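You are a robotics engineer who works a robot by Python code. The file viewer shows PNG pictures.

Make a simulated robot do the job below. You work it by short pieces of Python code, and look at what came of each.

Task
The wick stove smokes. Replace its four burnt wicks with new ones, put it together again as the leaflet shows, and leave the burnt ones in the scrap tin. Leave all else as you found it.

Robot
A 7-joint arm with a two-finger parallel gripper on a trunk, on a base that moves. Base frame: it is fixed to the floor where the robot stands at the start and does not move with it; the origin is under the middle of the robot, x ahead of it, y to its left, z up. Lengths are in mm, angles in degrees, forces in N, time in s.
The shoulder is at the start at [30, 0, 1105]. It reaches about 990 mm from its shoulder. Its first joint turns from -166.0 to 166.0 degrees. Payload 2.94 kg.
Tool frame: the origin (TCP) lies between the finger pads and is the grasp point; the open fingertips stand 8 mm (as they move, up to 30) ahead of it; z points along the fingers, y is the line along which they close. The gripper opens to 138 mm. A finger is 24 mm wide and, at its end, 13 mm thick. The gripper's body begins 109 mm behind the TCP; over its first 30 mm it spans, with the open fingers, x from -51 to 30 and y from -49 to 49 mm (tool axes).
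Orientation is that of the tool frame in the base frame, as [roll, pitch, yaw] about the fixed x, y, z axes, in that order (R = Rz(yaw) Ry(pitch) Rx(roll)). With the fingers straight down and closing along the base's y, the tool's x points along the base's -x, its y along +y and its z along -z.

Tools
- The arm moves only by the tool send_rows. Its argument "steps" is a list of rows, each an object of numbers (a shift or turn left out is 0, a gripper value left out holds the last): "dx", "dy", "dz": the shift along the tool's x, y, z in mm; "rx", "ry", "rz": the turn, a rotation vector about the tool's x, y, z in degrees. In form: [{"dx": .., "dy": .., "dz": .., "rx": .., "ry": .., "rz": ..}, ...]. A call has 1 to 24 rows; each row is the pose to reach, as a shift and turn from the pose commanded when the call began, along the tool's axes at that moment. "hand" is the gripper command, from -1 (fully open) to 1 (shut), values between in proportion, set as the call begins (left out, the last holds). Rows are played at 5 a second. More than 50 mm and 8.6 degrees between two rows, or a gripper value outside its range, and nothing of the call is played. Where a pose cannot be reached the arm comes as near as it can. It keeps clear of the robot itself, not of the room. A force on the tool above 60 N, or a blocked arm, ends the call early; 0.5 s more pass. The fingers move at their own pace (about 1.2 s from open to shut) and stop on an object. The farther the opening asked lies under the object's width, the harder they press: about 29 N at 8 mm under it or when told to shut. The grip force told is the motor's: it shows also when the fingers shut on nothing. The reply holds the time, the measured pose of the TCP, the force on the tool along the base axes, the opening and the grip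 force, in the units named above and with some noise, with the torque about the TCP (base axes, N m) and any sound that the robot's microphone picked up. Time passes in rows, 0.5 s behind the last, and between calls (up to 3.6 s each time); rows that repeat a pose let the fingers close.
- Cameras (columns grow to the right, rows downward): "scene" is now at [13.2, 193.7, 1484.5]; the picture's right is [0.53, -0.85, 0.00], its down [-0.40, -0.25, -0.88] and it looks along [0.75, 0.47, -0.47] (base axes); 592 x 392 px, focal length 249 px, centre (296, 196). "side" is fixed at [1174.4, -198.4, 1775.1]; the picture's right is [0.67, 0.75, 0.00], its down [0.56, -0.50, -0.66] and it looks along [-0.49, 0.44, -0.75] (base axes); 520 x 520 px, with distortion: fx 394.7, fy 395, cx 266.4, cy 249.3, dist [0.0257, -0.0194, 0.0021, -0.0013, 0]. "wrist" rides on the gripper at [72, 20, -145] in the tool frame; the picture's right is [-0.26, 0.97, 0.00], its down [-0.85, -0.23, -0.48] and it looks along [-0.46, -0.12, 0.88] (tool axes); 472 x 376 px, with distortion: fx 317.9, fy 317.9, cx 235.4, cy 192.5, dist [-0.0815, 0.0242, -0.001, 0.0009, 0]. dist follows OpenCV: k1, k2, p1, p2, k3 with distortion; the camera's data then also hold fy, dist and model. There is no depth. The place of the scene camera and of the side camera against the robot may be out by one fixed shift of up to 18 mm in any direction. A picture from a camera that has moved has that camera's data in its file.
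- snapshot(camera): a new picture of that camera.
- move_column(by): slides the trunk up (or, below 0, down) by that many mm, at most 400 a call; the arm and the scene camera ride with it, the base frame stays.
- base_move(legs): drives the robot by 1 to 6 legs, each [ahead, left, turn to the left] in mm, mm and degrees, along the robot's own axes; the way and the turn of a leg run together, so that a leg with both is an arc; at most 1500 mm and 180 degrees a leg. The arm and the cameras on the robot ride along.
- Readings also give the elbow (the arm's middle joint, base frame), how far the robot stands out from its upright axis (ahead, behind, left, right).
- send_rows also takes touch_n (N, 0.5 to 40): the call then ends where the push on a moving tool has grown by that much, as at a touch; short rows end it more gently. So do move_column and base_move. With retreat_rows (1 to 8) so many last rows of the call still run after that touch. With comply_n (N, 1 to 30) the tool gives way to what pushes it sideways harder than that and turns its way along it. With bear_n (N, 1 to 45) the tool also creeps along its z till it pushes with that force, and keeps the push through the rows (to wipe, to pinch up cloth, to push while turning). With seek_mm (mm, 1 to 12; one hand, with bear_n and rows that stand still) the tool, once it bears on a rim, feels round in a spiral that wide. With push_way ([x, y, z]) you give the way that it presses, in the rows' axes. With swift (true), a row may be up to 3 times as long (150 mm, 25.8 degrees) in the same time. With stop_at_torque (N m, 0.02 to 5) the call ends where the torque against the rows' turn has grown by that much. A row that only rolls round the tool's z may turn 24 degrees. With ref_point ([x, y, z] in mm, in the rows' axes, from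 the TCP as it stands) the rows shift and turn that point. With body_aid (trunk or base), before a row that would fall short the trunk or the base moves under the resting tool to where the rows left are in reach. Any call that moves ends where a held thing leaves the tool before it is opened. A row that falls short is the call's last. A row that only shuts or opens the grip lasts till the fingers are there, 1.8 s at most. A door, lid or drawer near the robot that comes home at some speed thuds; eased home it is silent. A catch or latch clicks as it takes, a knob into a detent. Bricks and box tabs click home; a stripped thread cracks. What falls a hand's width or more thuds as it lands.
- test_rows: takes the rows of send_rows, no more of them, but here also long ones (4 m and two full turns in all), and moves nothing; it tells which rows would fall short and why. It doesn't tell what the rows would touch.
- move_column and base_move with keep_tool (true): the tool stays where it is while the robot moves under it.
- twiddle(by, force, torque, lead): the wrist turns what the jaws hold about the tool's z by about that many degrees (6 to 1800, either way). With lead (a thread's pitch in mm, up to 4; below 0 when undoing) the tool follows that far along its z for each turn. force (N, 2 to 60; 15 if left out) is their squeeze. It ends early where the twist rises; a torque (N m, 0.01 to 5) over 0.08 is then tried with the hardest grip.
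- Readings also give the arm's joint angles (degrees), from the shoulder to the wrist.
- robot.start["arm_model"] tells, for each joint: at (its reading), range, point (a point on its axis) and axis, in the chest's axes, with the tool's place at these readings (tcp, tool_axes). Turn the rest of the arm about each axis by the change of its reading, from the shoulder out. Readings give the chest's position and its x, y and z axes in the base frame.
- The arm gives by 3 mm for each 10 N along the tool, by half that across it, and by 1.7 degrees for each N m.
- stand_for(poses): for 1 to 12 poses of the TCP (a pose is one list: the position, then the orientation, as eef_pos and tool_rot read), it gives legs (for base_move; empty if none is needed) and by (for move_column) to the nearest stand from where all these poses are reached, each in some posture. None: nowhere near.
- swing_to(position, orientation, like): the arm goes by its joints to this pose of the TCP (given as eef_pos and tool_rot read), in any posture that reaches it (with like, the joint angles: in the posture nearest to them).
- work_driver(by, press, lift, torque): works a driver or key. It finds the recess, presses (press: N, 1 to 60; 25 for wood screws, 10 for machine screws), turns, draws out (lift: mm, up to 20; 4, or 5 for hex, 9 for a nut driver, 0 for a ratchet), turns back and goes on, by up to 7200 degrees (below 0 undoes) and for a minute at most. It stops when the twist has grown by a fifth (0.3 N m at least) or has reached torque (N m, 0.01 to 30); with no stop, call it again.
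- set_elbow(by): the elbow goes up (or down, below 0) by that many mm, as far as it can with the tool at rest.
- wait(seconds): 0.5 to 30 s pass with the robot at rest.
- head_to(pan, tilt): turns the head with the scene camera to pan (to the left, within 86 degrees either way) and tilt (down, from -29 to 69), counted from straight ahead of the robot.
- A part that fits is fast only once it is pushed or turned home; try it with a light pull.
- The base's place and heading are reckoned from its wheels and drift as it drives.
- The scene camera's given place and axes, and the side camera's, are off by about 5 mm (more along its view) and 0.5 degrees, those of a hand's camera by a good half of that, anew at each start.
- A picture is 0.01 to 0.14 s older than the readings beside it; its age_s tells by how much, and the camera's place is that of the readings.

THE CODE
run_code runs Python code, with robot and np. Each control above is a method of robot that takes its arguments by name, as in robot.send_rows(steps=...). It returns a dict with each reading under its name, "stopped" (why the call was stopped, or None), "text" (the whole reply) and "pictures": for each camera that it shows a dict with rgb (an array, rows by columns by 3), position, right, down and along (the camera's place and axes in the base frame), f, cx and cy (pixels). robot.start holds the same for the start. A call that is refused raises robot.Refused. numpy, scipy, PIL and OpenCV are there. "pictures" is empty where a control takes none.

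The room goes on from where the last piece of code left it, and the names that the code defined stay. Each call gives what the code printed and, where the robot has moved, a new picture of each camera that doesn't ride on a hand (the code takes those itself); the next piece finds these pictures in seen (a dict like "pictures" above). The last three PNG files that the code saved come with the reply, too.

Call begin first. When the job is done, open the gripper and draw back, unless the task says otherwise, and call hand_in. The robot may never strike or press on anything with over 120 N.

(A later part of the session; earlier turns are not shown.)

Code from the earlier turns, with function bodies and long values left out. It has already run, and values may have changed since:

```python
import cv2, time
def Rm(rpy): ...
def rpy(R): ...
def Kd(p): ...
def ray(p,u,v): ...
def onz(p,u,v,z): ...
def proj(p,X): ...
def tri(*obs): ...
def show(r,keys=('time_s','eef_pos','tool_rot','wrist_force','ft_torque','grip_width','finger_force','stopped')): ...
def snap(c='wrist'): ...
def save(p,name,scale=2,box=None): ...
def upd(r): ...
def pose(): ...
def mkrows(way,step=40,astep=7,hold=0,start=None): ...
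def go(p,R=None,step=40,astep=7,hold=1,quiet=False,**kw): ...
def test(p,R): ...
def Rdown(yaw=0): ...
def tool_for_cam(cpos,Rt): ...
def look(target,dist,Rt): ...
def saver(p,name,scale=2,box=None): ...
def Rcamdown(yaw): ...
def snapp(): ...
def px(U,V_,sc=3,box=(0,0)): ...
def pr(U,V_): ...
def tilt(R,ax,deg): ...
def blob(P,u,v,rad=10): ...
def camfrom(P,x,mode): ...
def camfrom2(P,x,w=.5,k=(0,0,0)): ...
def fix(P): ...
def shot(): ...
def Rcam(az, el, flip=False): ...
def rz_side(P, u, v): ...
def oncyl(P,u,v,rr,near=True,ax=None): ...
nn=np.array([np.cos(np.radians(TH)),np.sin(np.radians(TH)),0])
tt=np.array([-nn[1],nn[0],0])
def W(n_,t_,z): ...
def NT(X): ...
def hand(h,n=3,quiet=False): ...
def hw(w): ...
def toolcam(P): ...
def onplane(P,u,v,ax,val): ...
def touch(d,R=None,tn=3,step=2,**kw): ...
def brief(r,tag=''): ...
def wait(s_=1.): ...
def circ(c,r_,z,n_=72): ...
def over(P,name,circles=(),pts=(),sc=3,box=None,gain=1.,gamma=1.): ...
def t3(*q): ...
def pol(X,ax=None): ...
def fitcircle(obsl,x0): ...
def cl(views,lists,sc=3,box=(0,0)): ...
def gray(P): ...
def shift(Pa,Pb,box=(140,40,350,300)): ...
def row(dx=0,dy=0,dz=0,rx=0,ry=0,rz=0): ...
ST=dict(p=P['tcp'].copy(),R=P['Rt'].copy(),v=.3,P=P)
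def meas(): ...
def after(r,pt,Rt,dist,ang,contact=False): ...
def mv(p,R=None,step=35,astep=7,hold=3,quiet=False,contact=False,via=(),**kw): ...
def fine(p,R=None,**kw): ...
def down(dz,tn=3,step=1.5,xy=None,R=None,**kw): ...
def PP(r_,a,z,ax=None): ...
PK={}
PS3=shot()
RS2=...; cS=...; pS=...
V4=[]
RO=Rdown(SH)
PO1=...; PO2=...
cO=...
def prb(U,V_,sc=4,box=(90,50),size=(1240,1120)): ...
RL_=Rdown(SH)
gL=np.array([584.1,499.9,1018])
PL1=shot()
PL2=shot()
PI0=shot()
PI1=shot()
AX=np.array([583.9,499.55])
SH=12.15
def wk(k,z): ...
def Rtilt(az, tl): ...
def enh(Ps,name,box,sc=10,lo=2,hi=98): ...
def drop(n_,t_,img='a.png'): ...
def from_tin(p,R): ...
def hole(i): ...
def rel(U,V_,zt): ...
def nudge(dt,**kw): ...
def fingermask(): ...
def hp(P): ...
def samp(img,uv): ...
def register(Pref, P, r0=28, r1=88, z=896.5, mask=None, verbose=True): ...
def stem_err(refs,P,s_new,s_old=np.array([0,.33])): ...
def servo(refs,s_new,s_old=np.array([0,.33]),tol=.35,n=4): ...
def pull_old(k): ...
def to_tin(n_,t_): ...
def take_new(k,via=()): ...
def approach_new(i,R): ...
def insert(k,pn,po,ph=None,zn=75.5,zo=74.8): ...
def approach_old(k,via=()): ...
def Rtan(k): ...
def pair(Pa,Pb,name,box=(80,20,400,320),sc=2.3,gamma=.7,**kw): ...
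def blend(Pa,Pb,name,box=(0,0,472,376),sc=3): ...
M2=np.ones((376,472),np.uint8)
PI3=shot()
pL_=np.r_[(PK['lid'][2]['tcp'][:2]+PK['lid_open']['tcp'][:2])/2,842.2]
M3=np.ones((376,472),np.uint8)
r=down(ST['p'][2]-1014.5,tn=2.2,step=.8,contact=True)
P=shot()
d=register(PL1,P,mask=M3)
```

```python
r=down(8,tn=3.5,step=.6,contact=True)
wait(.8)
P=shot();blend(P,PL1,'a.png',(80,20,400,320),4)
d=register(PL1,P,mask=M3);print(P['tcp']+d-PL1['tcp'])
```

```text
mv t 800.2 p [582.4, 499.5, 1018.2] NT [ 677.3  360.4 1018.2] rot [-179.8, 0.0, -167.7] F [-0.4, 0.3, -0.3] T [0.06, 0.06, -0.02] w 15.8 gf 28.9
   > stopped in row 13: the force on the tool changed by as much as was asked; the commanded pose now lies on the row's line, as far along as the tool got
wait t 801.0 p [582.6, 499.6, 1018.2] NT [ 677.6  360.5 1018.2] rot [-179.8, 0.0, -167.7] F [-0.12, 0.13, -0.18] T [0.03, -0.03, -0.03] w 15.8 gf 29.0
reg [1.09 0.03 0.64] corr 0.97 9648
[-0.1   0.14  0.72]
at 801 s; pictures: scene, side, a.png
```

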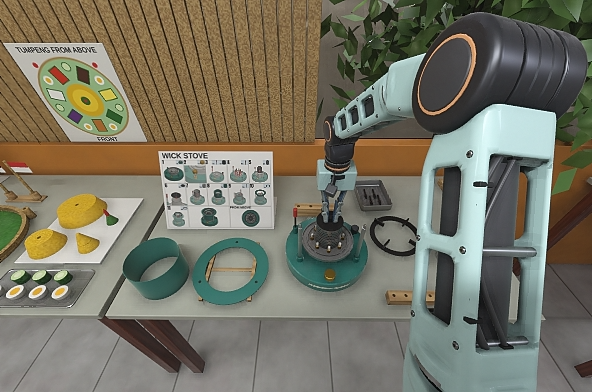

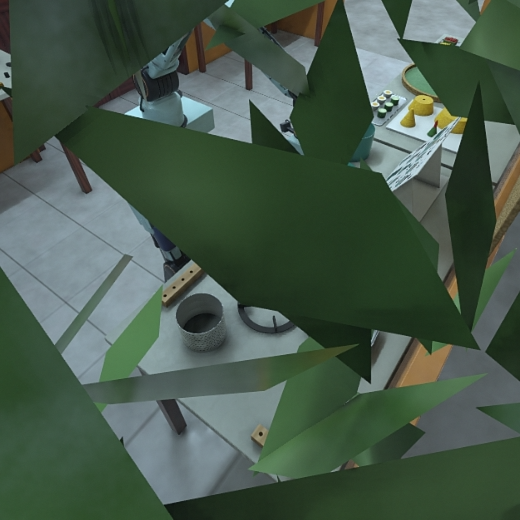

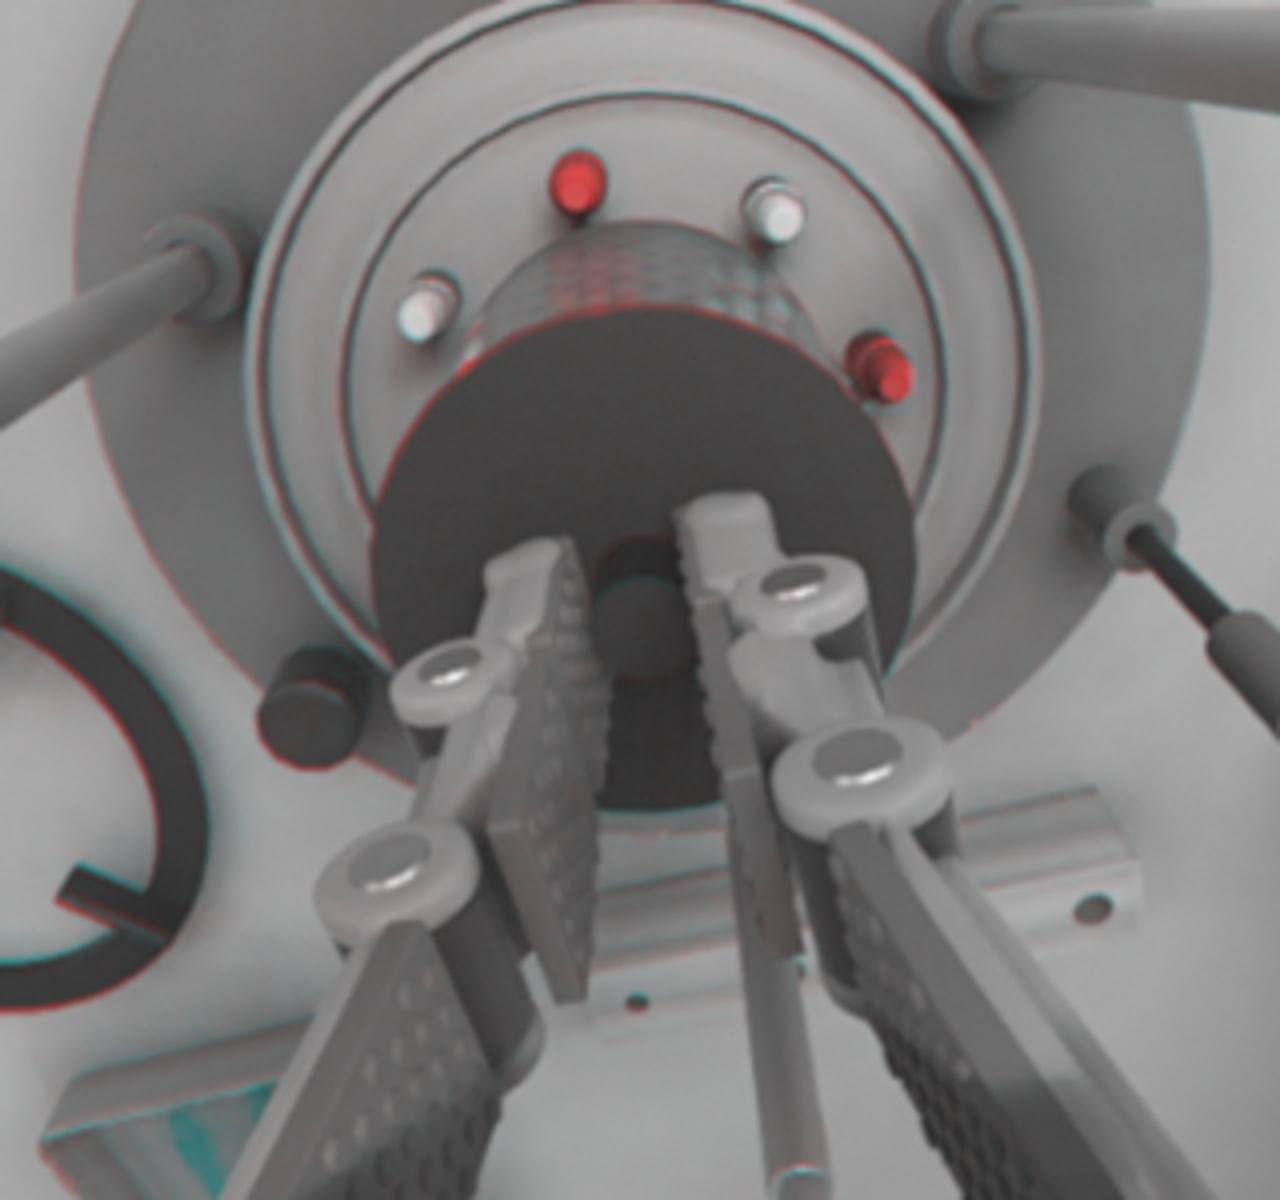

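```python
hand(hw(30),4,quiet=True)
mv(ST['p']+[0,0,28],step=6,quiet=True)
over(shot(),'c.png',[(gL,41.7,986.7),(gL,8,1002)],gamma=.6,sc=3,box=(100,60,380,320))
mv(np.r_[AX,1100],quiet=True)
hand(-1,3,quiet=True)
pO=PK['outer_open']['tcp'].copy();print(pO,PK['outer'][0],cO)
fine(pO+[0,0,50],RO,via=[(pO*[1,1,0]+[0,0,1100],RO)],hold=5)
P=shot();over(P,'a.png',[(pO,61,900),(pO,62,800)],gamma=.7,sc=3,box=(80,20,400,320))
```

```text
[670.84  53.33 888.19] [670.78  53.31 888.19] [669.71  52.35]
fine t 812.8 p [669.7, 54.8, 938.9] NT [665.5 -92.6 938.9] rot [179.7, -0.1, -167.7] F [0.24, -0.07, -0.15] T [0.0, -0.02, 0.0] w 138.1 gf 0.0
     est [670.16  53.5  938.39] blend [669.46  53.69 938.59]
at 813 s; pictures: scene, side, c.png, a.png
```

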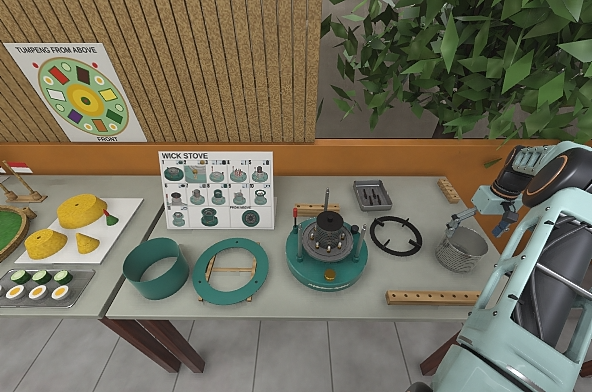

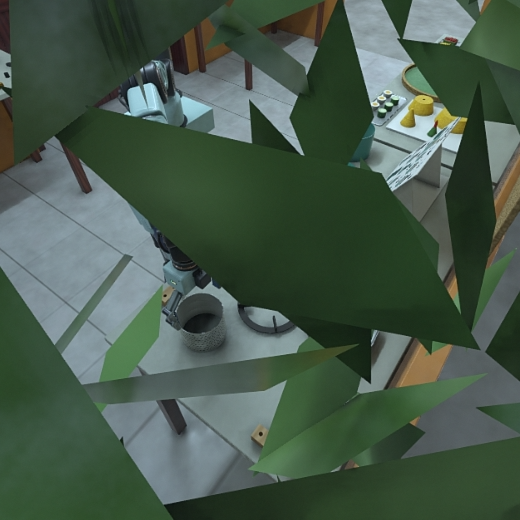

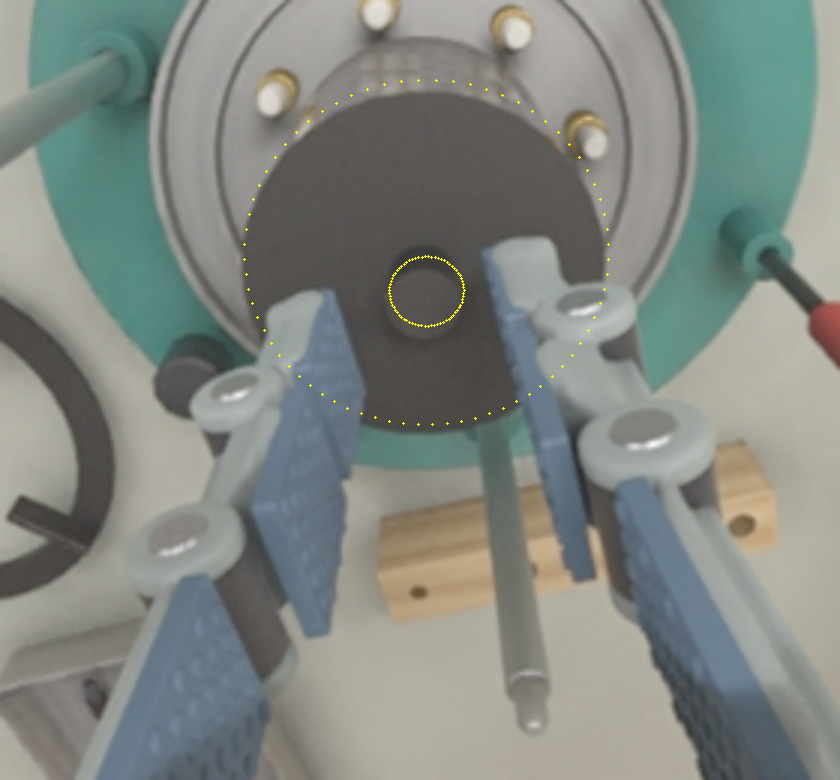

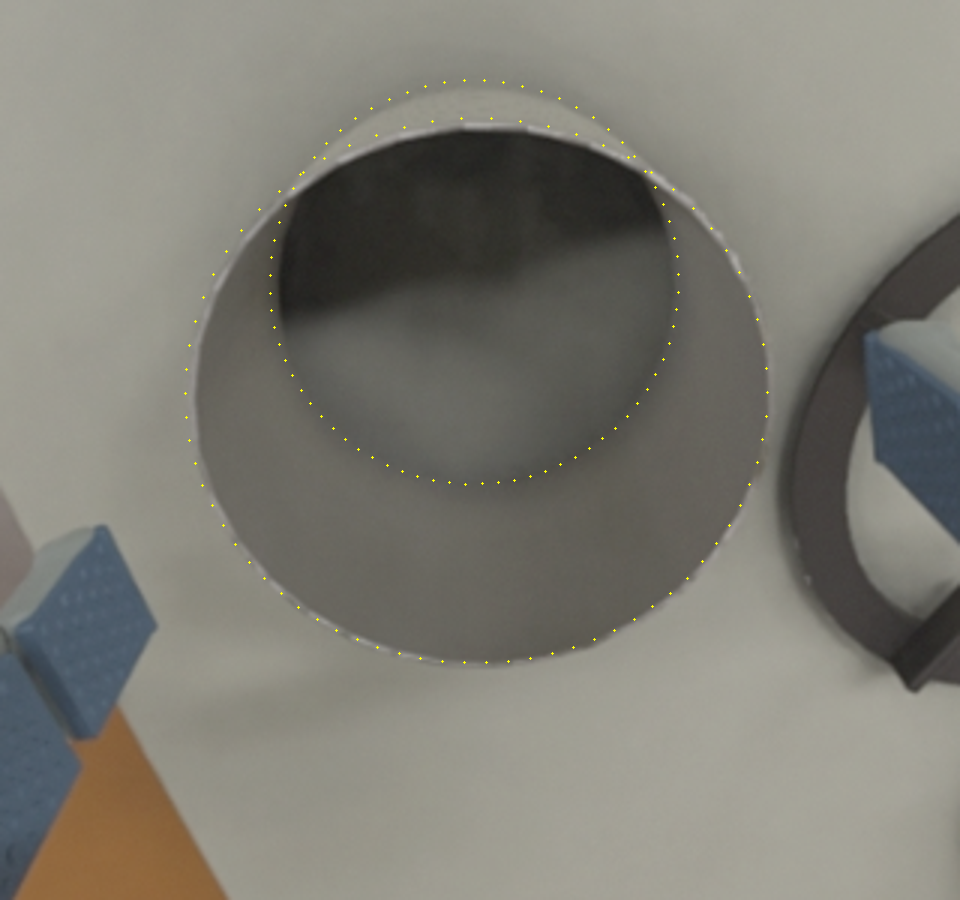

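```python
r=down(ST['p'][2]-888.2,tn=2.5,xy=pO[:2]+[.5,.3],step=2.5);assert not r['stopped']
P=shot();blend(P,PK['outer_open'],'c.png',(80,20,400,320),2.5)
r=hand(1,5);assert 120<r['grip_width']<125
mv(ST['p']+[0,0,30],step=5,quiet=True)
mv(np.r_[pO[:2],1100],RO,step=25,quiet=True)
mv(np.r_[AX,1145],RO,step=25,via=[(W(670,150,1145),RO)],quiet=True)
fine(np.r_[AX,1105],RO,step=12)
P=shot();over(P,'a.png',[(AX,61,1117),(AX,60,1017)],gamma=.7,sc=3)
```

```text
mv t 817.8 p [670.7, 54.9, 889.8] NT [666.5 -92.7 889.8] rot [179.7, -0.1, -167.7] F [0.19, -0.18, -0.17] T [-0.02, 0.01, -0.01] w 138.1 gf 0.1
hand t 819.4 p [670.7, 54.8, 890.1] NT [666.5 -92.8 890.1] rot [179.8, 0.0, -167.7] F [-0.04, 0.0, 0.1] T [0.05, -0.04, 0.01] w 122.4 gf 28.5
fine t 830.6 p [583.6, 500.2, 1104.7] NT [ 678.7  360.8 1104.7] rot [-179.8, 0.0, -167.7] F [0.32, -0.16, -1.67] T [0.01, 0.03, -0.01] w 122.4 gf 28.5
     est [ 583.91  499.53 1104.82] blend [ 583.91  499.48 1104.51]
at 831 s; pictures: scene, side, c.png, a.png
```

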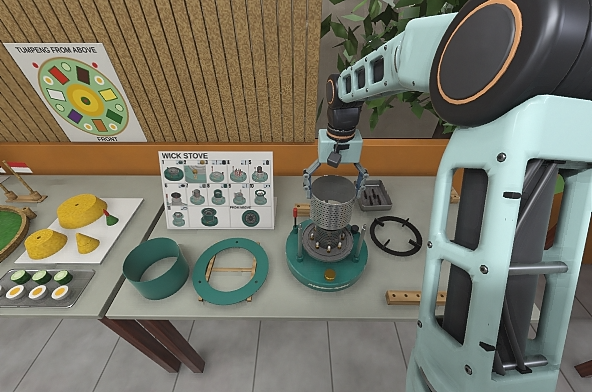

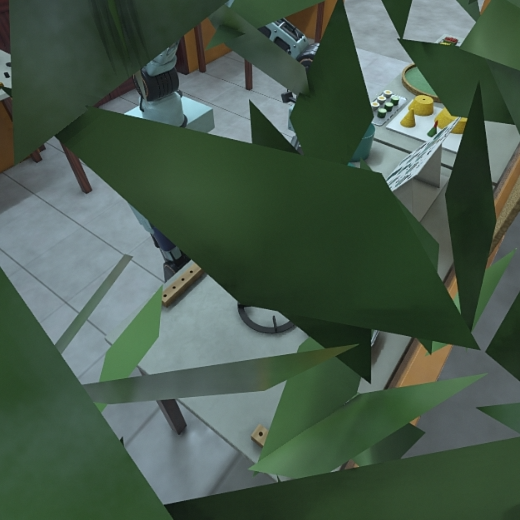

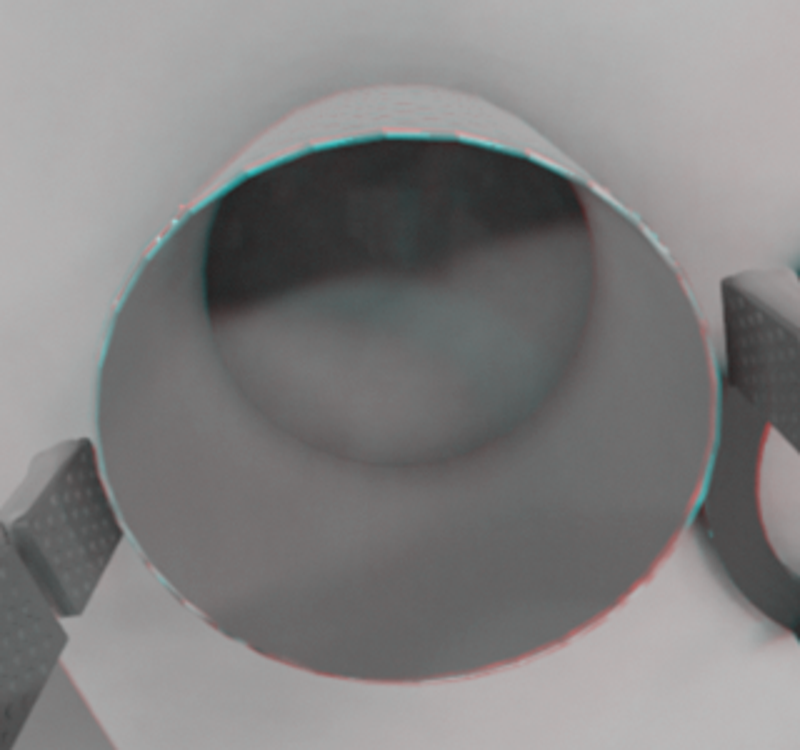

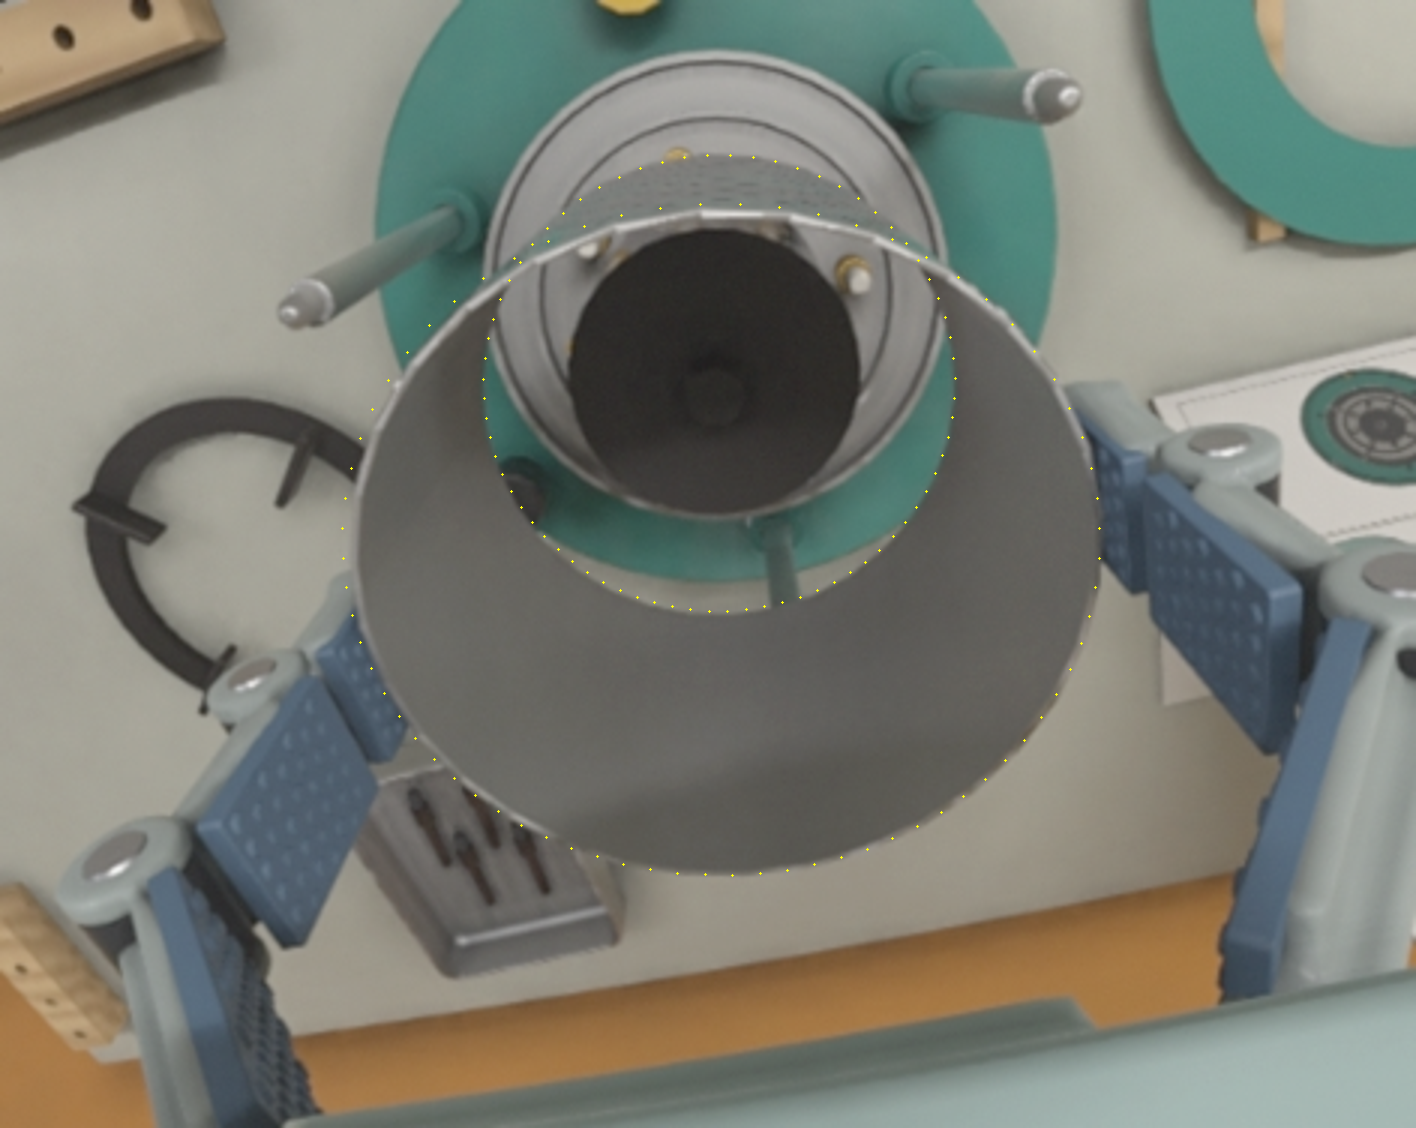

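```python
r=mv(np.r_[AX,1016],RO,step=5,touch_n=2.5);assert not r['stopped']
M4=np.ones((376,472),np.uint8);M4[110:]=0;cv2.ellipse(M4,(243,180),(130,112),0,0,360,0,-1);cv2.ellipse(M4,(243,130),(82,85),0,0,360,0,-1)
P=shot();d=register(PO1,P,r0=66,mask=M4);print(P['tcp']+d-PO1['tcp'])
r=mv(np.r_[ST['p'][:2],1002.5],RO,step=1.5,touch_n=2.5,contact=True)
P=shot();d=register(PO1,P,r0=66,mask=M4);print(P['tcp']+d-PO1['tcp'])
d=register(PO2,P,r0=66,mask=M4);print(P['tcp']+d-PO2['tcp'])
blend(P,PO2,'a.png',(80,0,400,300),4)
```

```text
mv t 835.0 p [582.2, 500.7, 1015.8] NT [ 677.4  361.6 1015.8] rot [-179.8, 0.0, -167.9] F [-0.32, 0.32, -1.53] T [-0.02, 0.01, 0.0] w 122.4 gf 29.0
reg [ 0.21  0.2  -0.46] corr 0.99 4152
[ 1.81  0.25 33.27]
mv t 837.6 p [583.7, 500.8, 1003.2] NT [ 678.9  361.4 1003.2] rot [-179.9, 0.0, -167.7] F [-0.05, -0.3, -1.6] T [-0.02, 0.0, 0.05] w 122.4 gf 28.3
reg [ 0.67  0.13 -0.71] corr 0.99 4171
[ 2.64  0.65 20.3 ]
reg [ 0.33 -0.76 -0.97] corr 1.0 4116
[ 2.61 -0.1  -0.19]
at 838 s; pictures: scene, side, a.png
```

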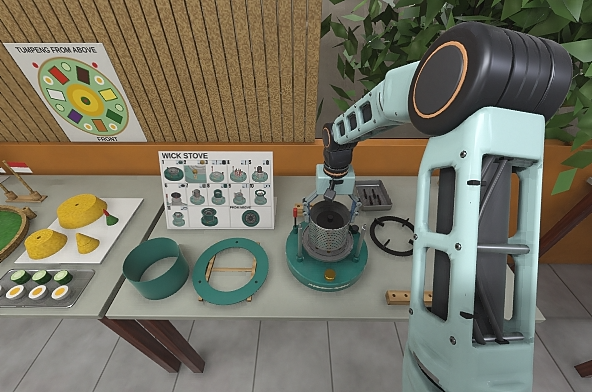

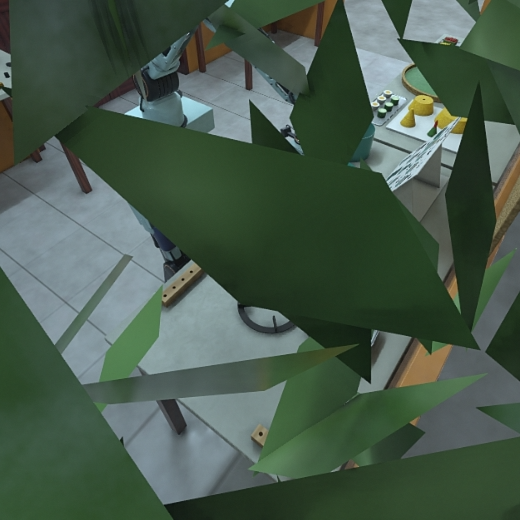

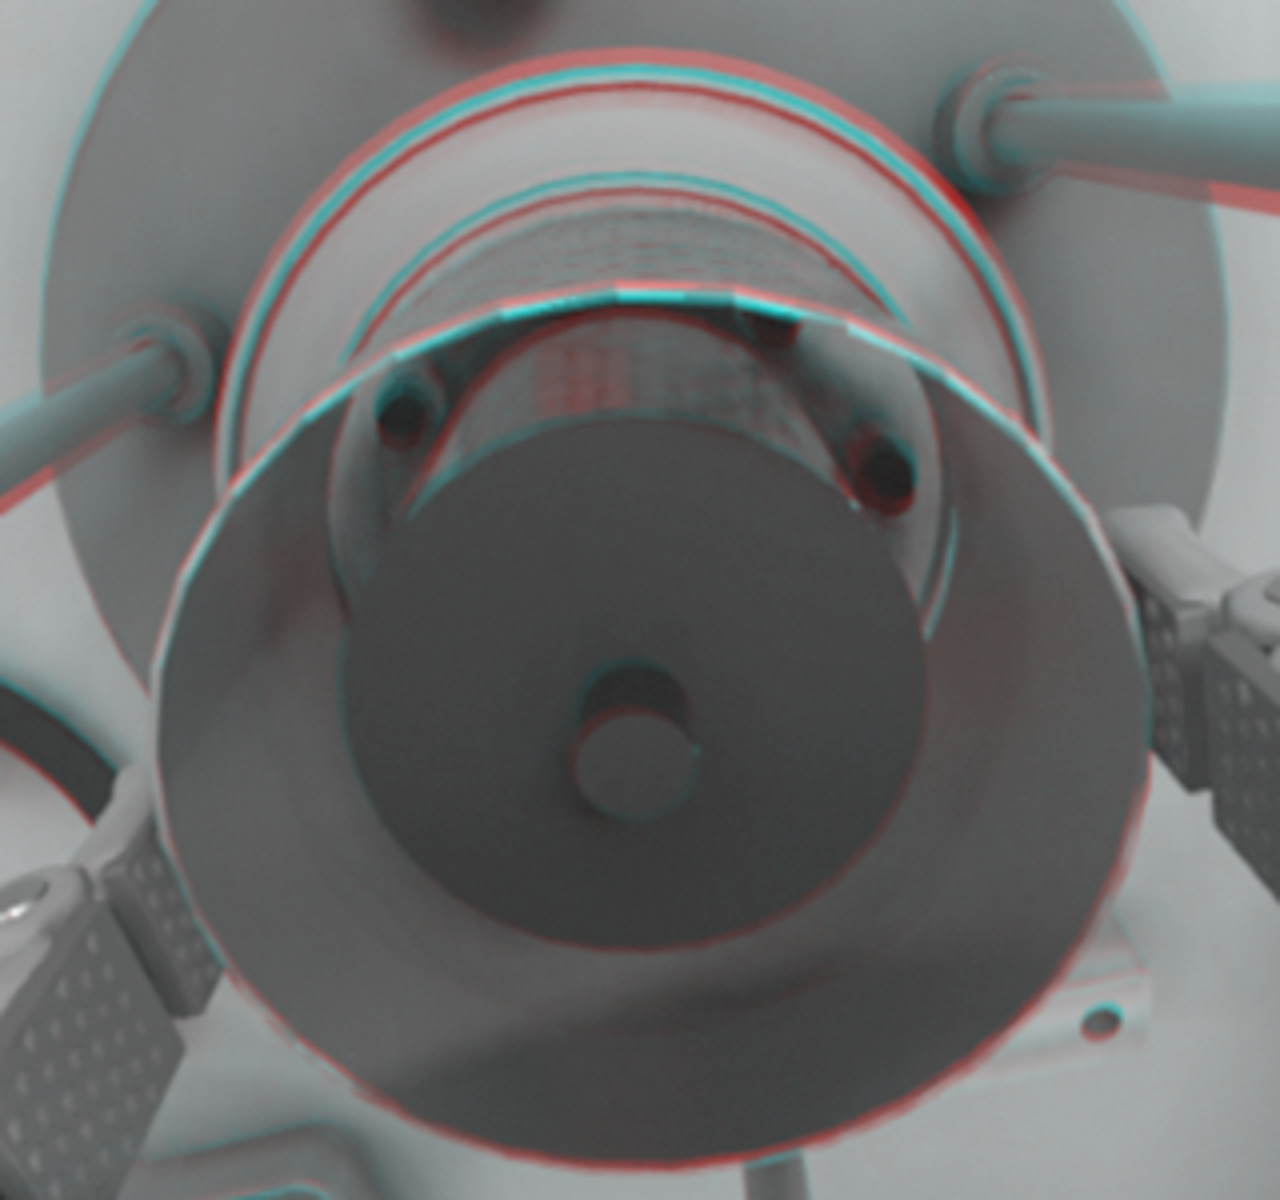

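```python
mv(ST['p']+[-1.5,-.3,0],contact=True,quiet=True)
r=mv(np.r_[ST['p'][:2],989],RO,step=1.2,touch_n=2.5,contact=True)
P=shot();d=register(PO1,P,r0=66,mask=M4);e=P['tcp']+d-PO1['tcp'];print(e)
if not r['stopped']:
    if np.linalg.norm(e[:2]-[.6,.1])>.7:
        mv(ST['p']-.7*np.r_[e[:2]-[.6,.1],0],contact=True,quiet=True)
    r=down(10,tn=3.5,step=.6,contact=True)
wait(.8)
P=shot();d=register(PO1,P,r0=66,mask=M4);print(P['tcp']+d-PO1['tcp'])
blend(P,PO1,'a.png',(80,0,400,300),4)
```

```text
mv t 841.7 p [582.7, 500.0, 988.1] NT [677.7 360.8 988.1] rot [-179.9, 0.0, -167.7] F [0.26, 0.03, -1.67] T [-0.03, 0.01, -0.04] w 122.4 gf 28.7
reg [-0.53  1.08 -0.28] corr 1.0 4179
[0.28 0.54 6.03]
mv t 845.0 p [581.9, 500.1, 982.8] NT [677.  361.1 982.8] rot [-180.0, 0.0, -167.7] F [0.5, -0.5, 0.2] T [0.13, 0.01, 0.02] w 122.4 gf 28.6
   > stopped in row 14: the force on the tool changed by as much as was asked; the commanded pose now lies on the row's line, as far along as the tool got
wait t 845.8 p [582.3, 500.4, 983.9] NT [677.4 361.3 983.9] rot [179.9, 0.0, -167.8] F [0.42, -0.2, 0.17] T [0.11, 0.03, -0.02] w 122.4 gf 28.5
reg [ 0.44 -0.11 -1.04] corr 1.0 4096
[-0.18 -0.41  1.14]
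at 846 s; pictures: scene, side, a.png
```

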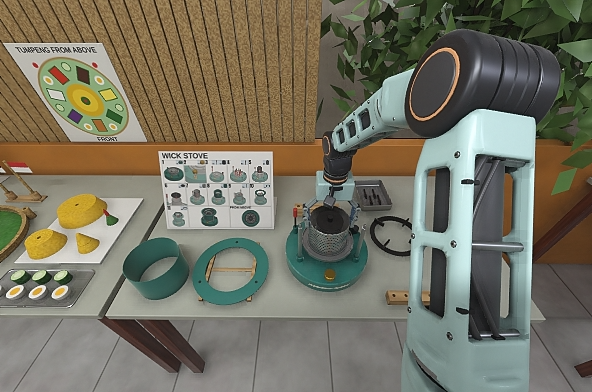

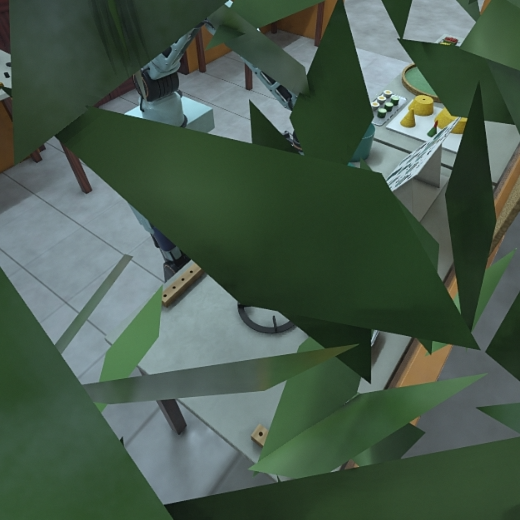

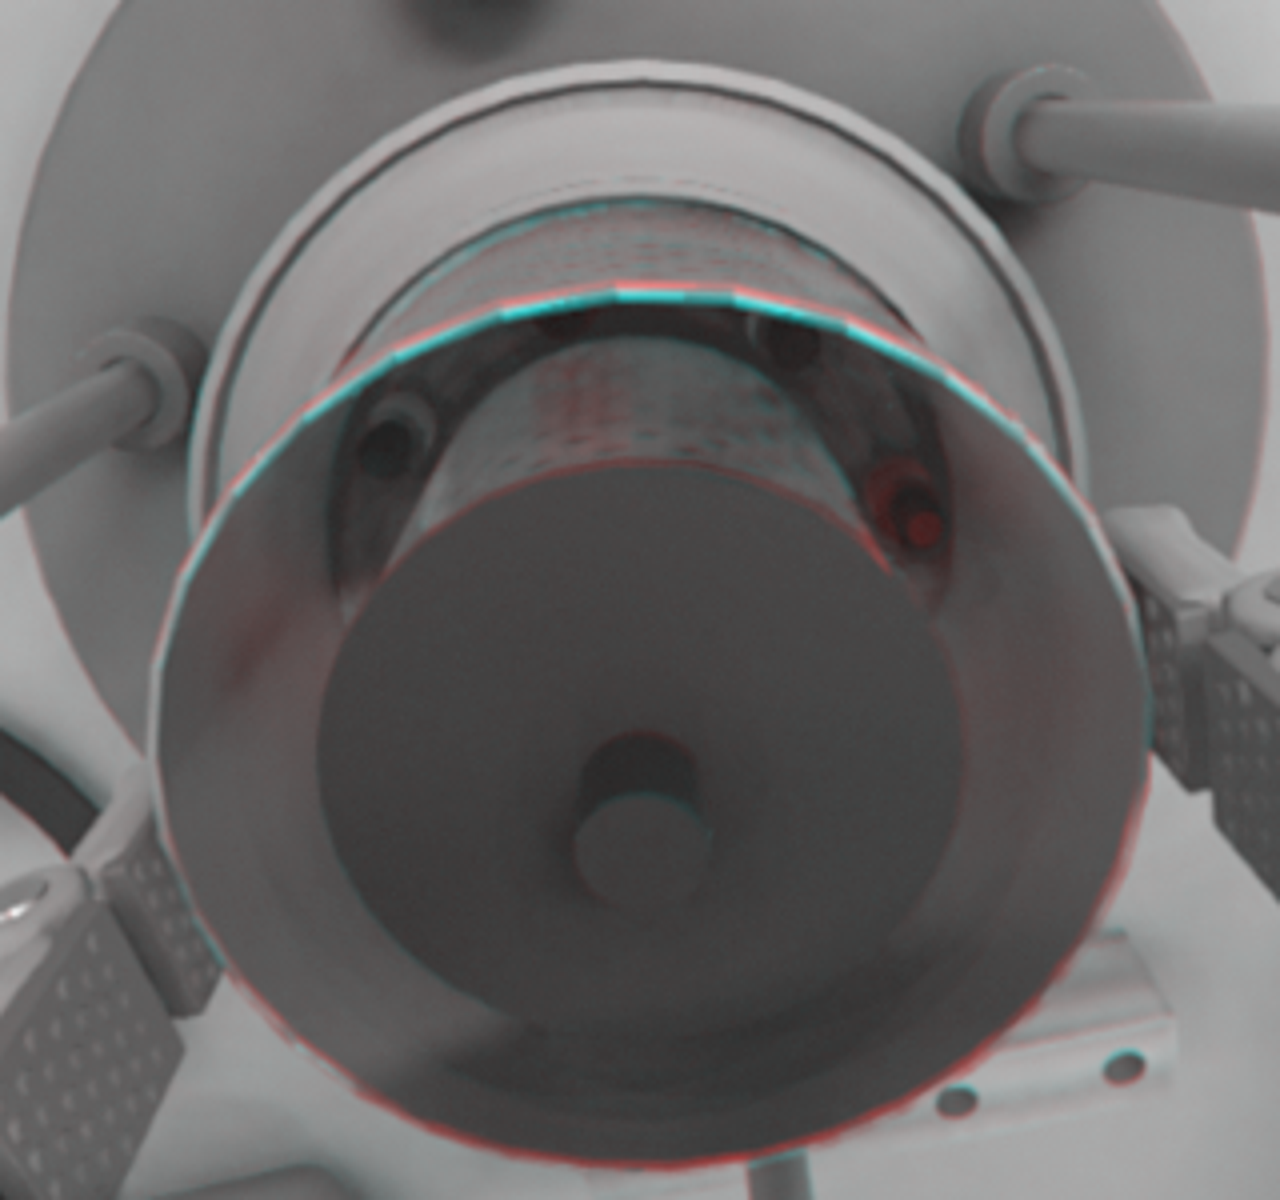

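```python
hand(-1,4,quiet=True)
mv(ST['p']+[0,0,40],step=8,quiet=True)
R=Rdown(20);mv(V4[1]['tcp'],R,via=[(np.r_[AX,1090],None)],quiet=True,hold=4)
P=shot();blend(P,V4[1],'c.png',(90,20,400,300),3.5)
hand(hw(16),4,quiet=True)
pS_=PK['shield_open']['tcp'].copy();print(pS_,PK['shield'][2]['tcp'],pS)
fine(pS_+[0,0,45],RS2,via=[(W(560,700,1130),Rdown(SH+100)),(pS_+[0,0,140],RS2)],hold=4)
P=shot();over(P,'a.png',[(cS,78.5,908.5)],gamma=.8,sc=2.5)
```

```text
[345.19 946.83 913.1 ] [345.46 946.59 914.74] [345.34 947.69   0.  ]
fine t 859.3 p [345.0, 947.8, 959.1] NT [543.4 849.7 959.1] rot [-179.7, -0.1, -32.8] F [-0.17, -0.02, -0.07] T [0.01, -0.04, -0.03] w 16.2 gf 0.0
     est [345.53 947.13 958.29] blend [346.08 947.6  958.59]
at 859 s; pictures: scene, side, c.png, a.png
```

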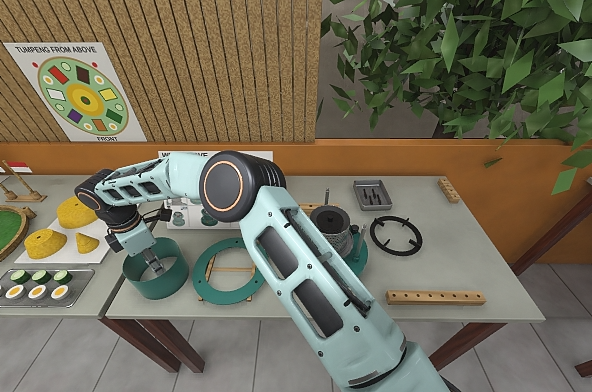

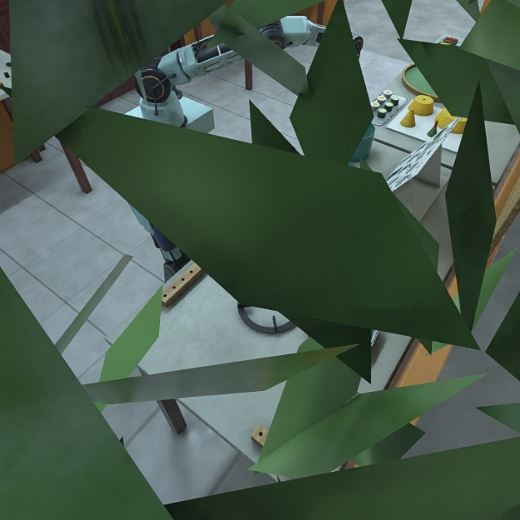

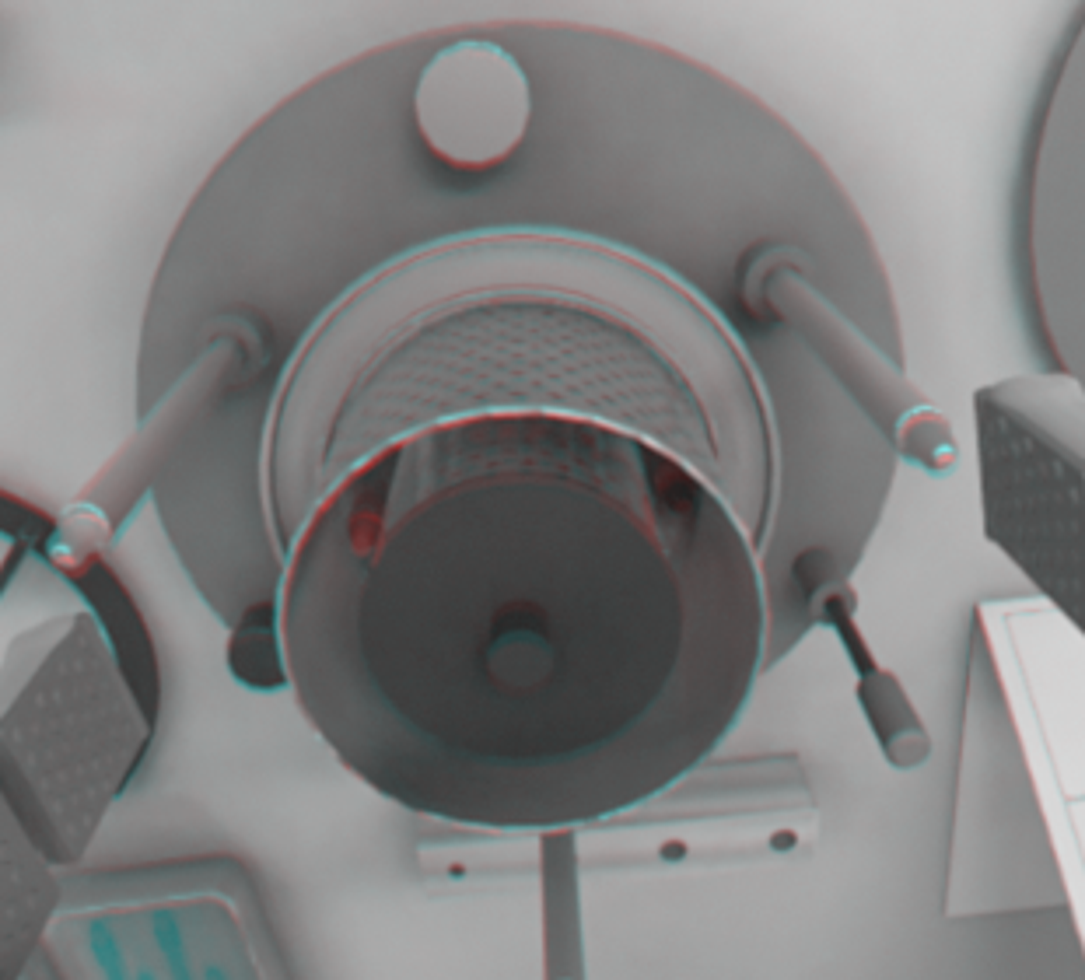

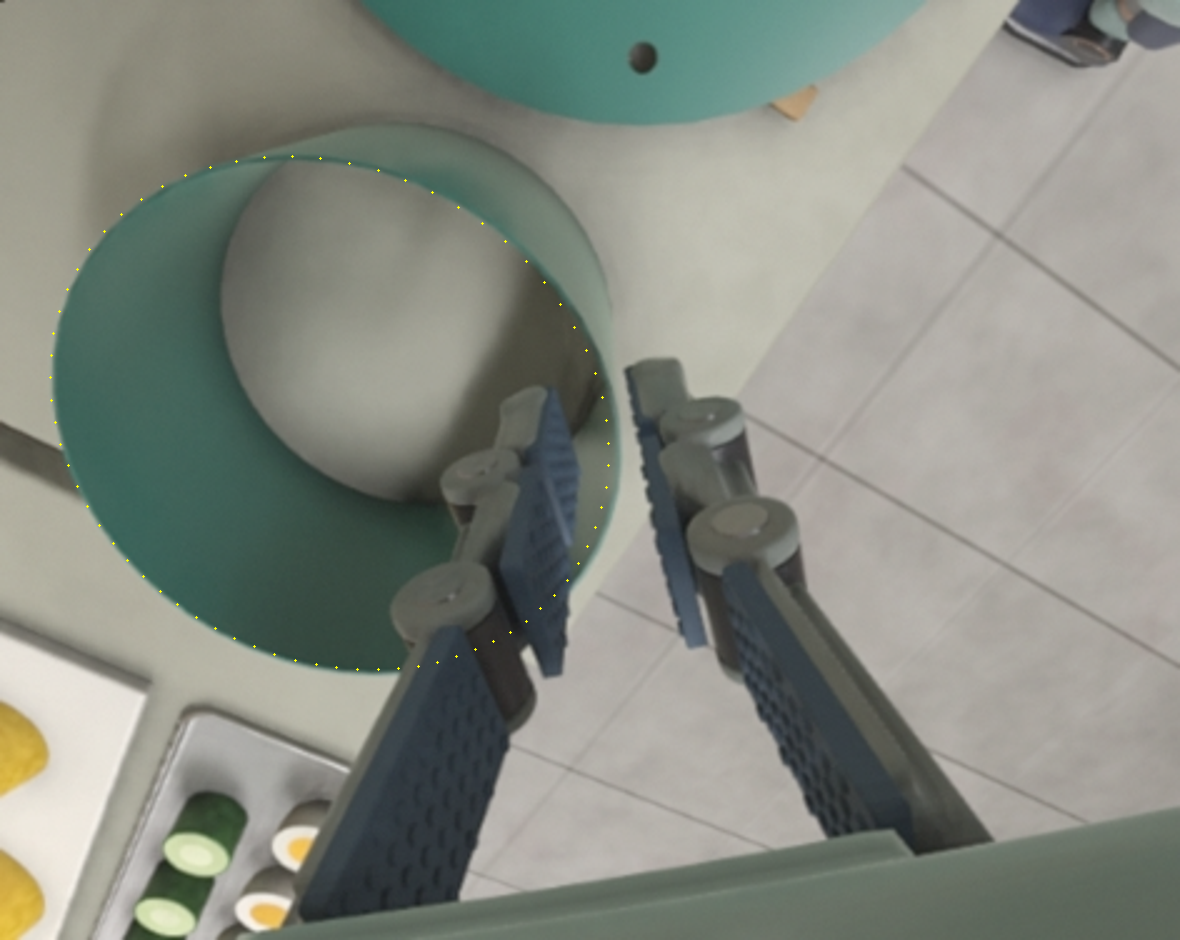

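```python
r=down(ST['p'][2]-914.3,tn=2.5,xy=pS_[:2]+[-.3,-.3],step=2.5);assert not r['stopped']
P=shot();blend(P,PK['shield_open'],'c.png',(0,20,320,320),3)
r=hand(1,5);PSa=shot();assert 1<r['grip_width']<4
mv(ST['p']+[0,0,40],step=4)
PSb=shot();blend(PSb,PS3,'a.png',(0,20,320,320),4);blend(PSb,PSa,'b.png',(0,20,320,320),4)
```

```text
mv t 863.7 p [344.8, 948.3, 914.9] NT [543.4 850.2 914.9] rot [-179.7, -0.1, -32.8] F [-0.08, -0.09, -0.21] T [-0.02, 0.01, 0.0] w 16.2 gf 0.1
hand t 865.3 p [344.8, 948.3, 914.9] NT [543.4 850.2 914.9] rot [-179.7, -0.1, -32.8] F [0.0, -0.14, -0.17] T [-0.01, -0.02, 0.01] w 2.5 gf 25.5
mv t 868.1 p [343.6, 946.4, 954.0] NT [541.8 848.7 954. ] rot [-179.7, -0.1, -32.8] F [-0.03, -0.54, -2.4] T [-0.19, 0.12, -0.04] w 2.5 gf 26.1
at 868 s; pictures: scene, side, c.png, a.png, b.png
```

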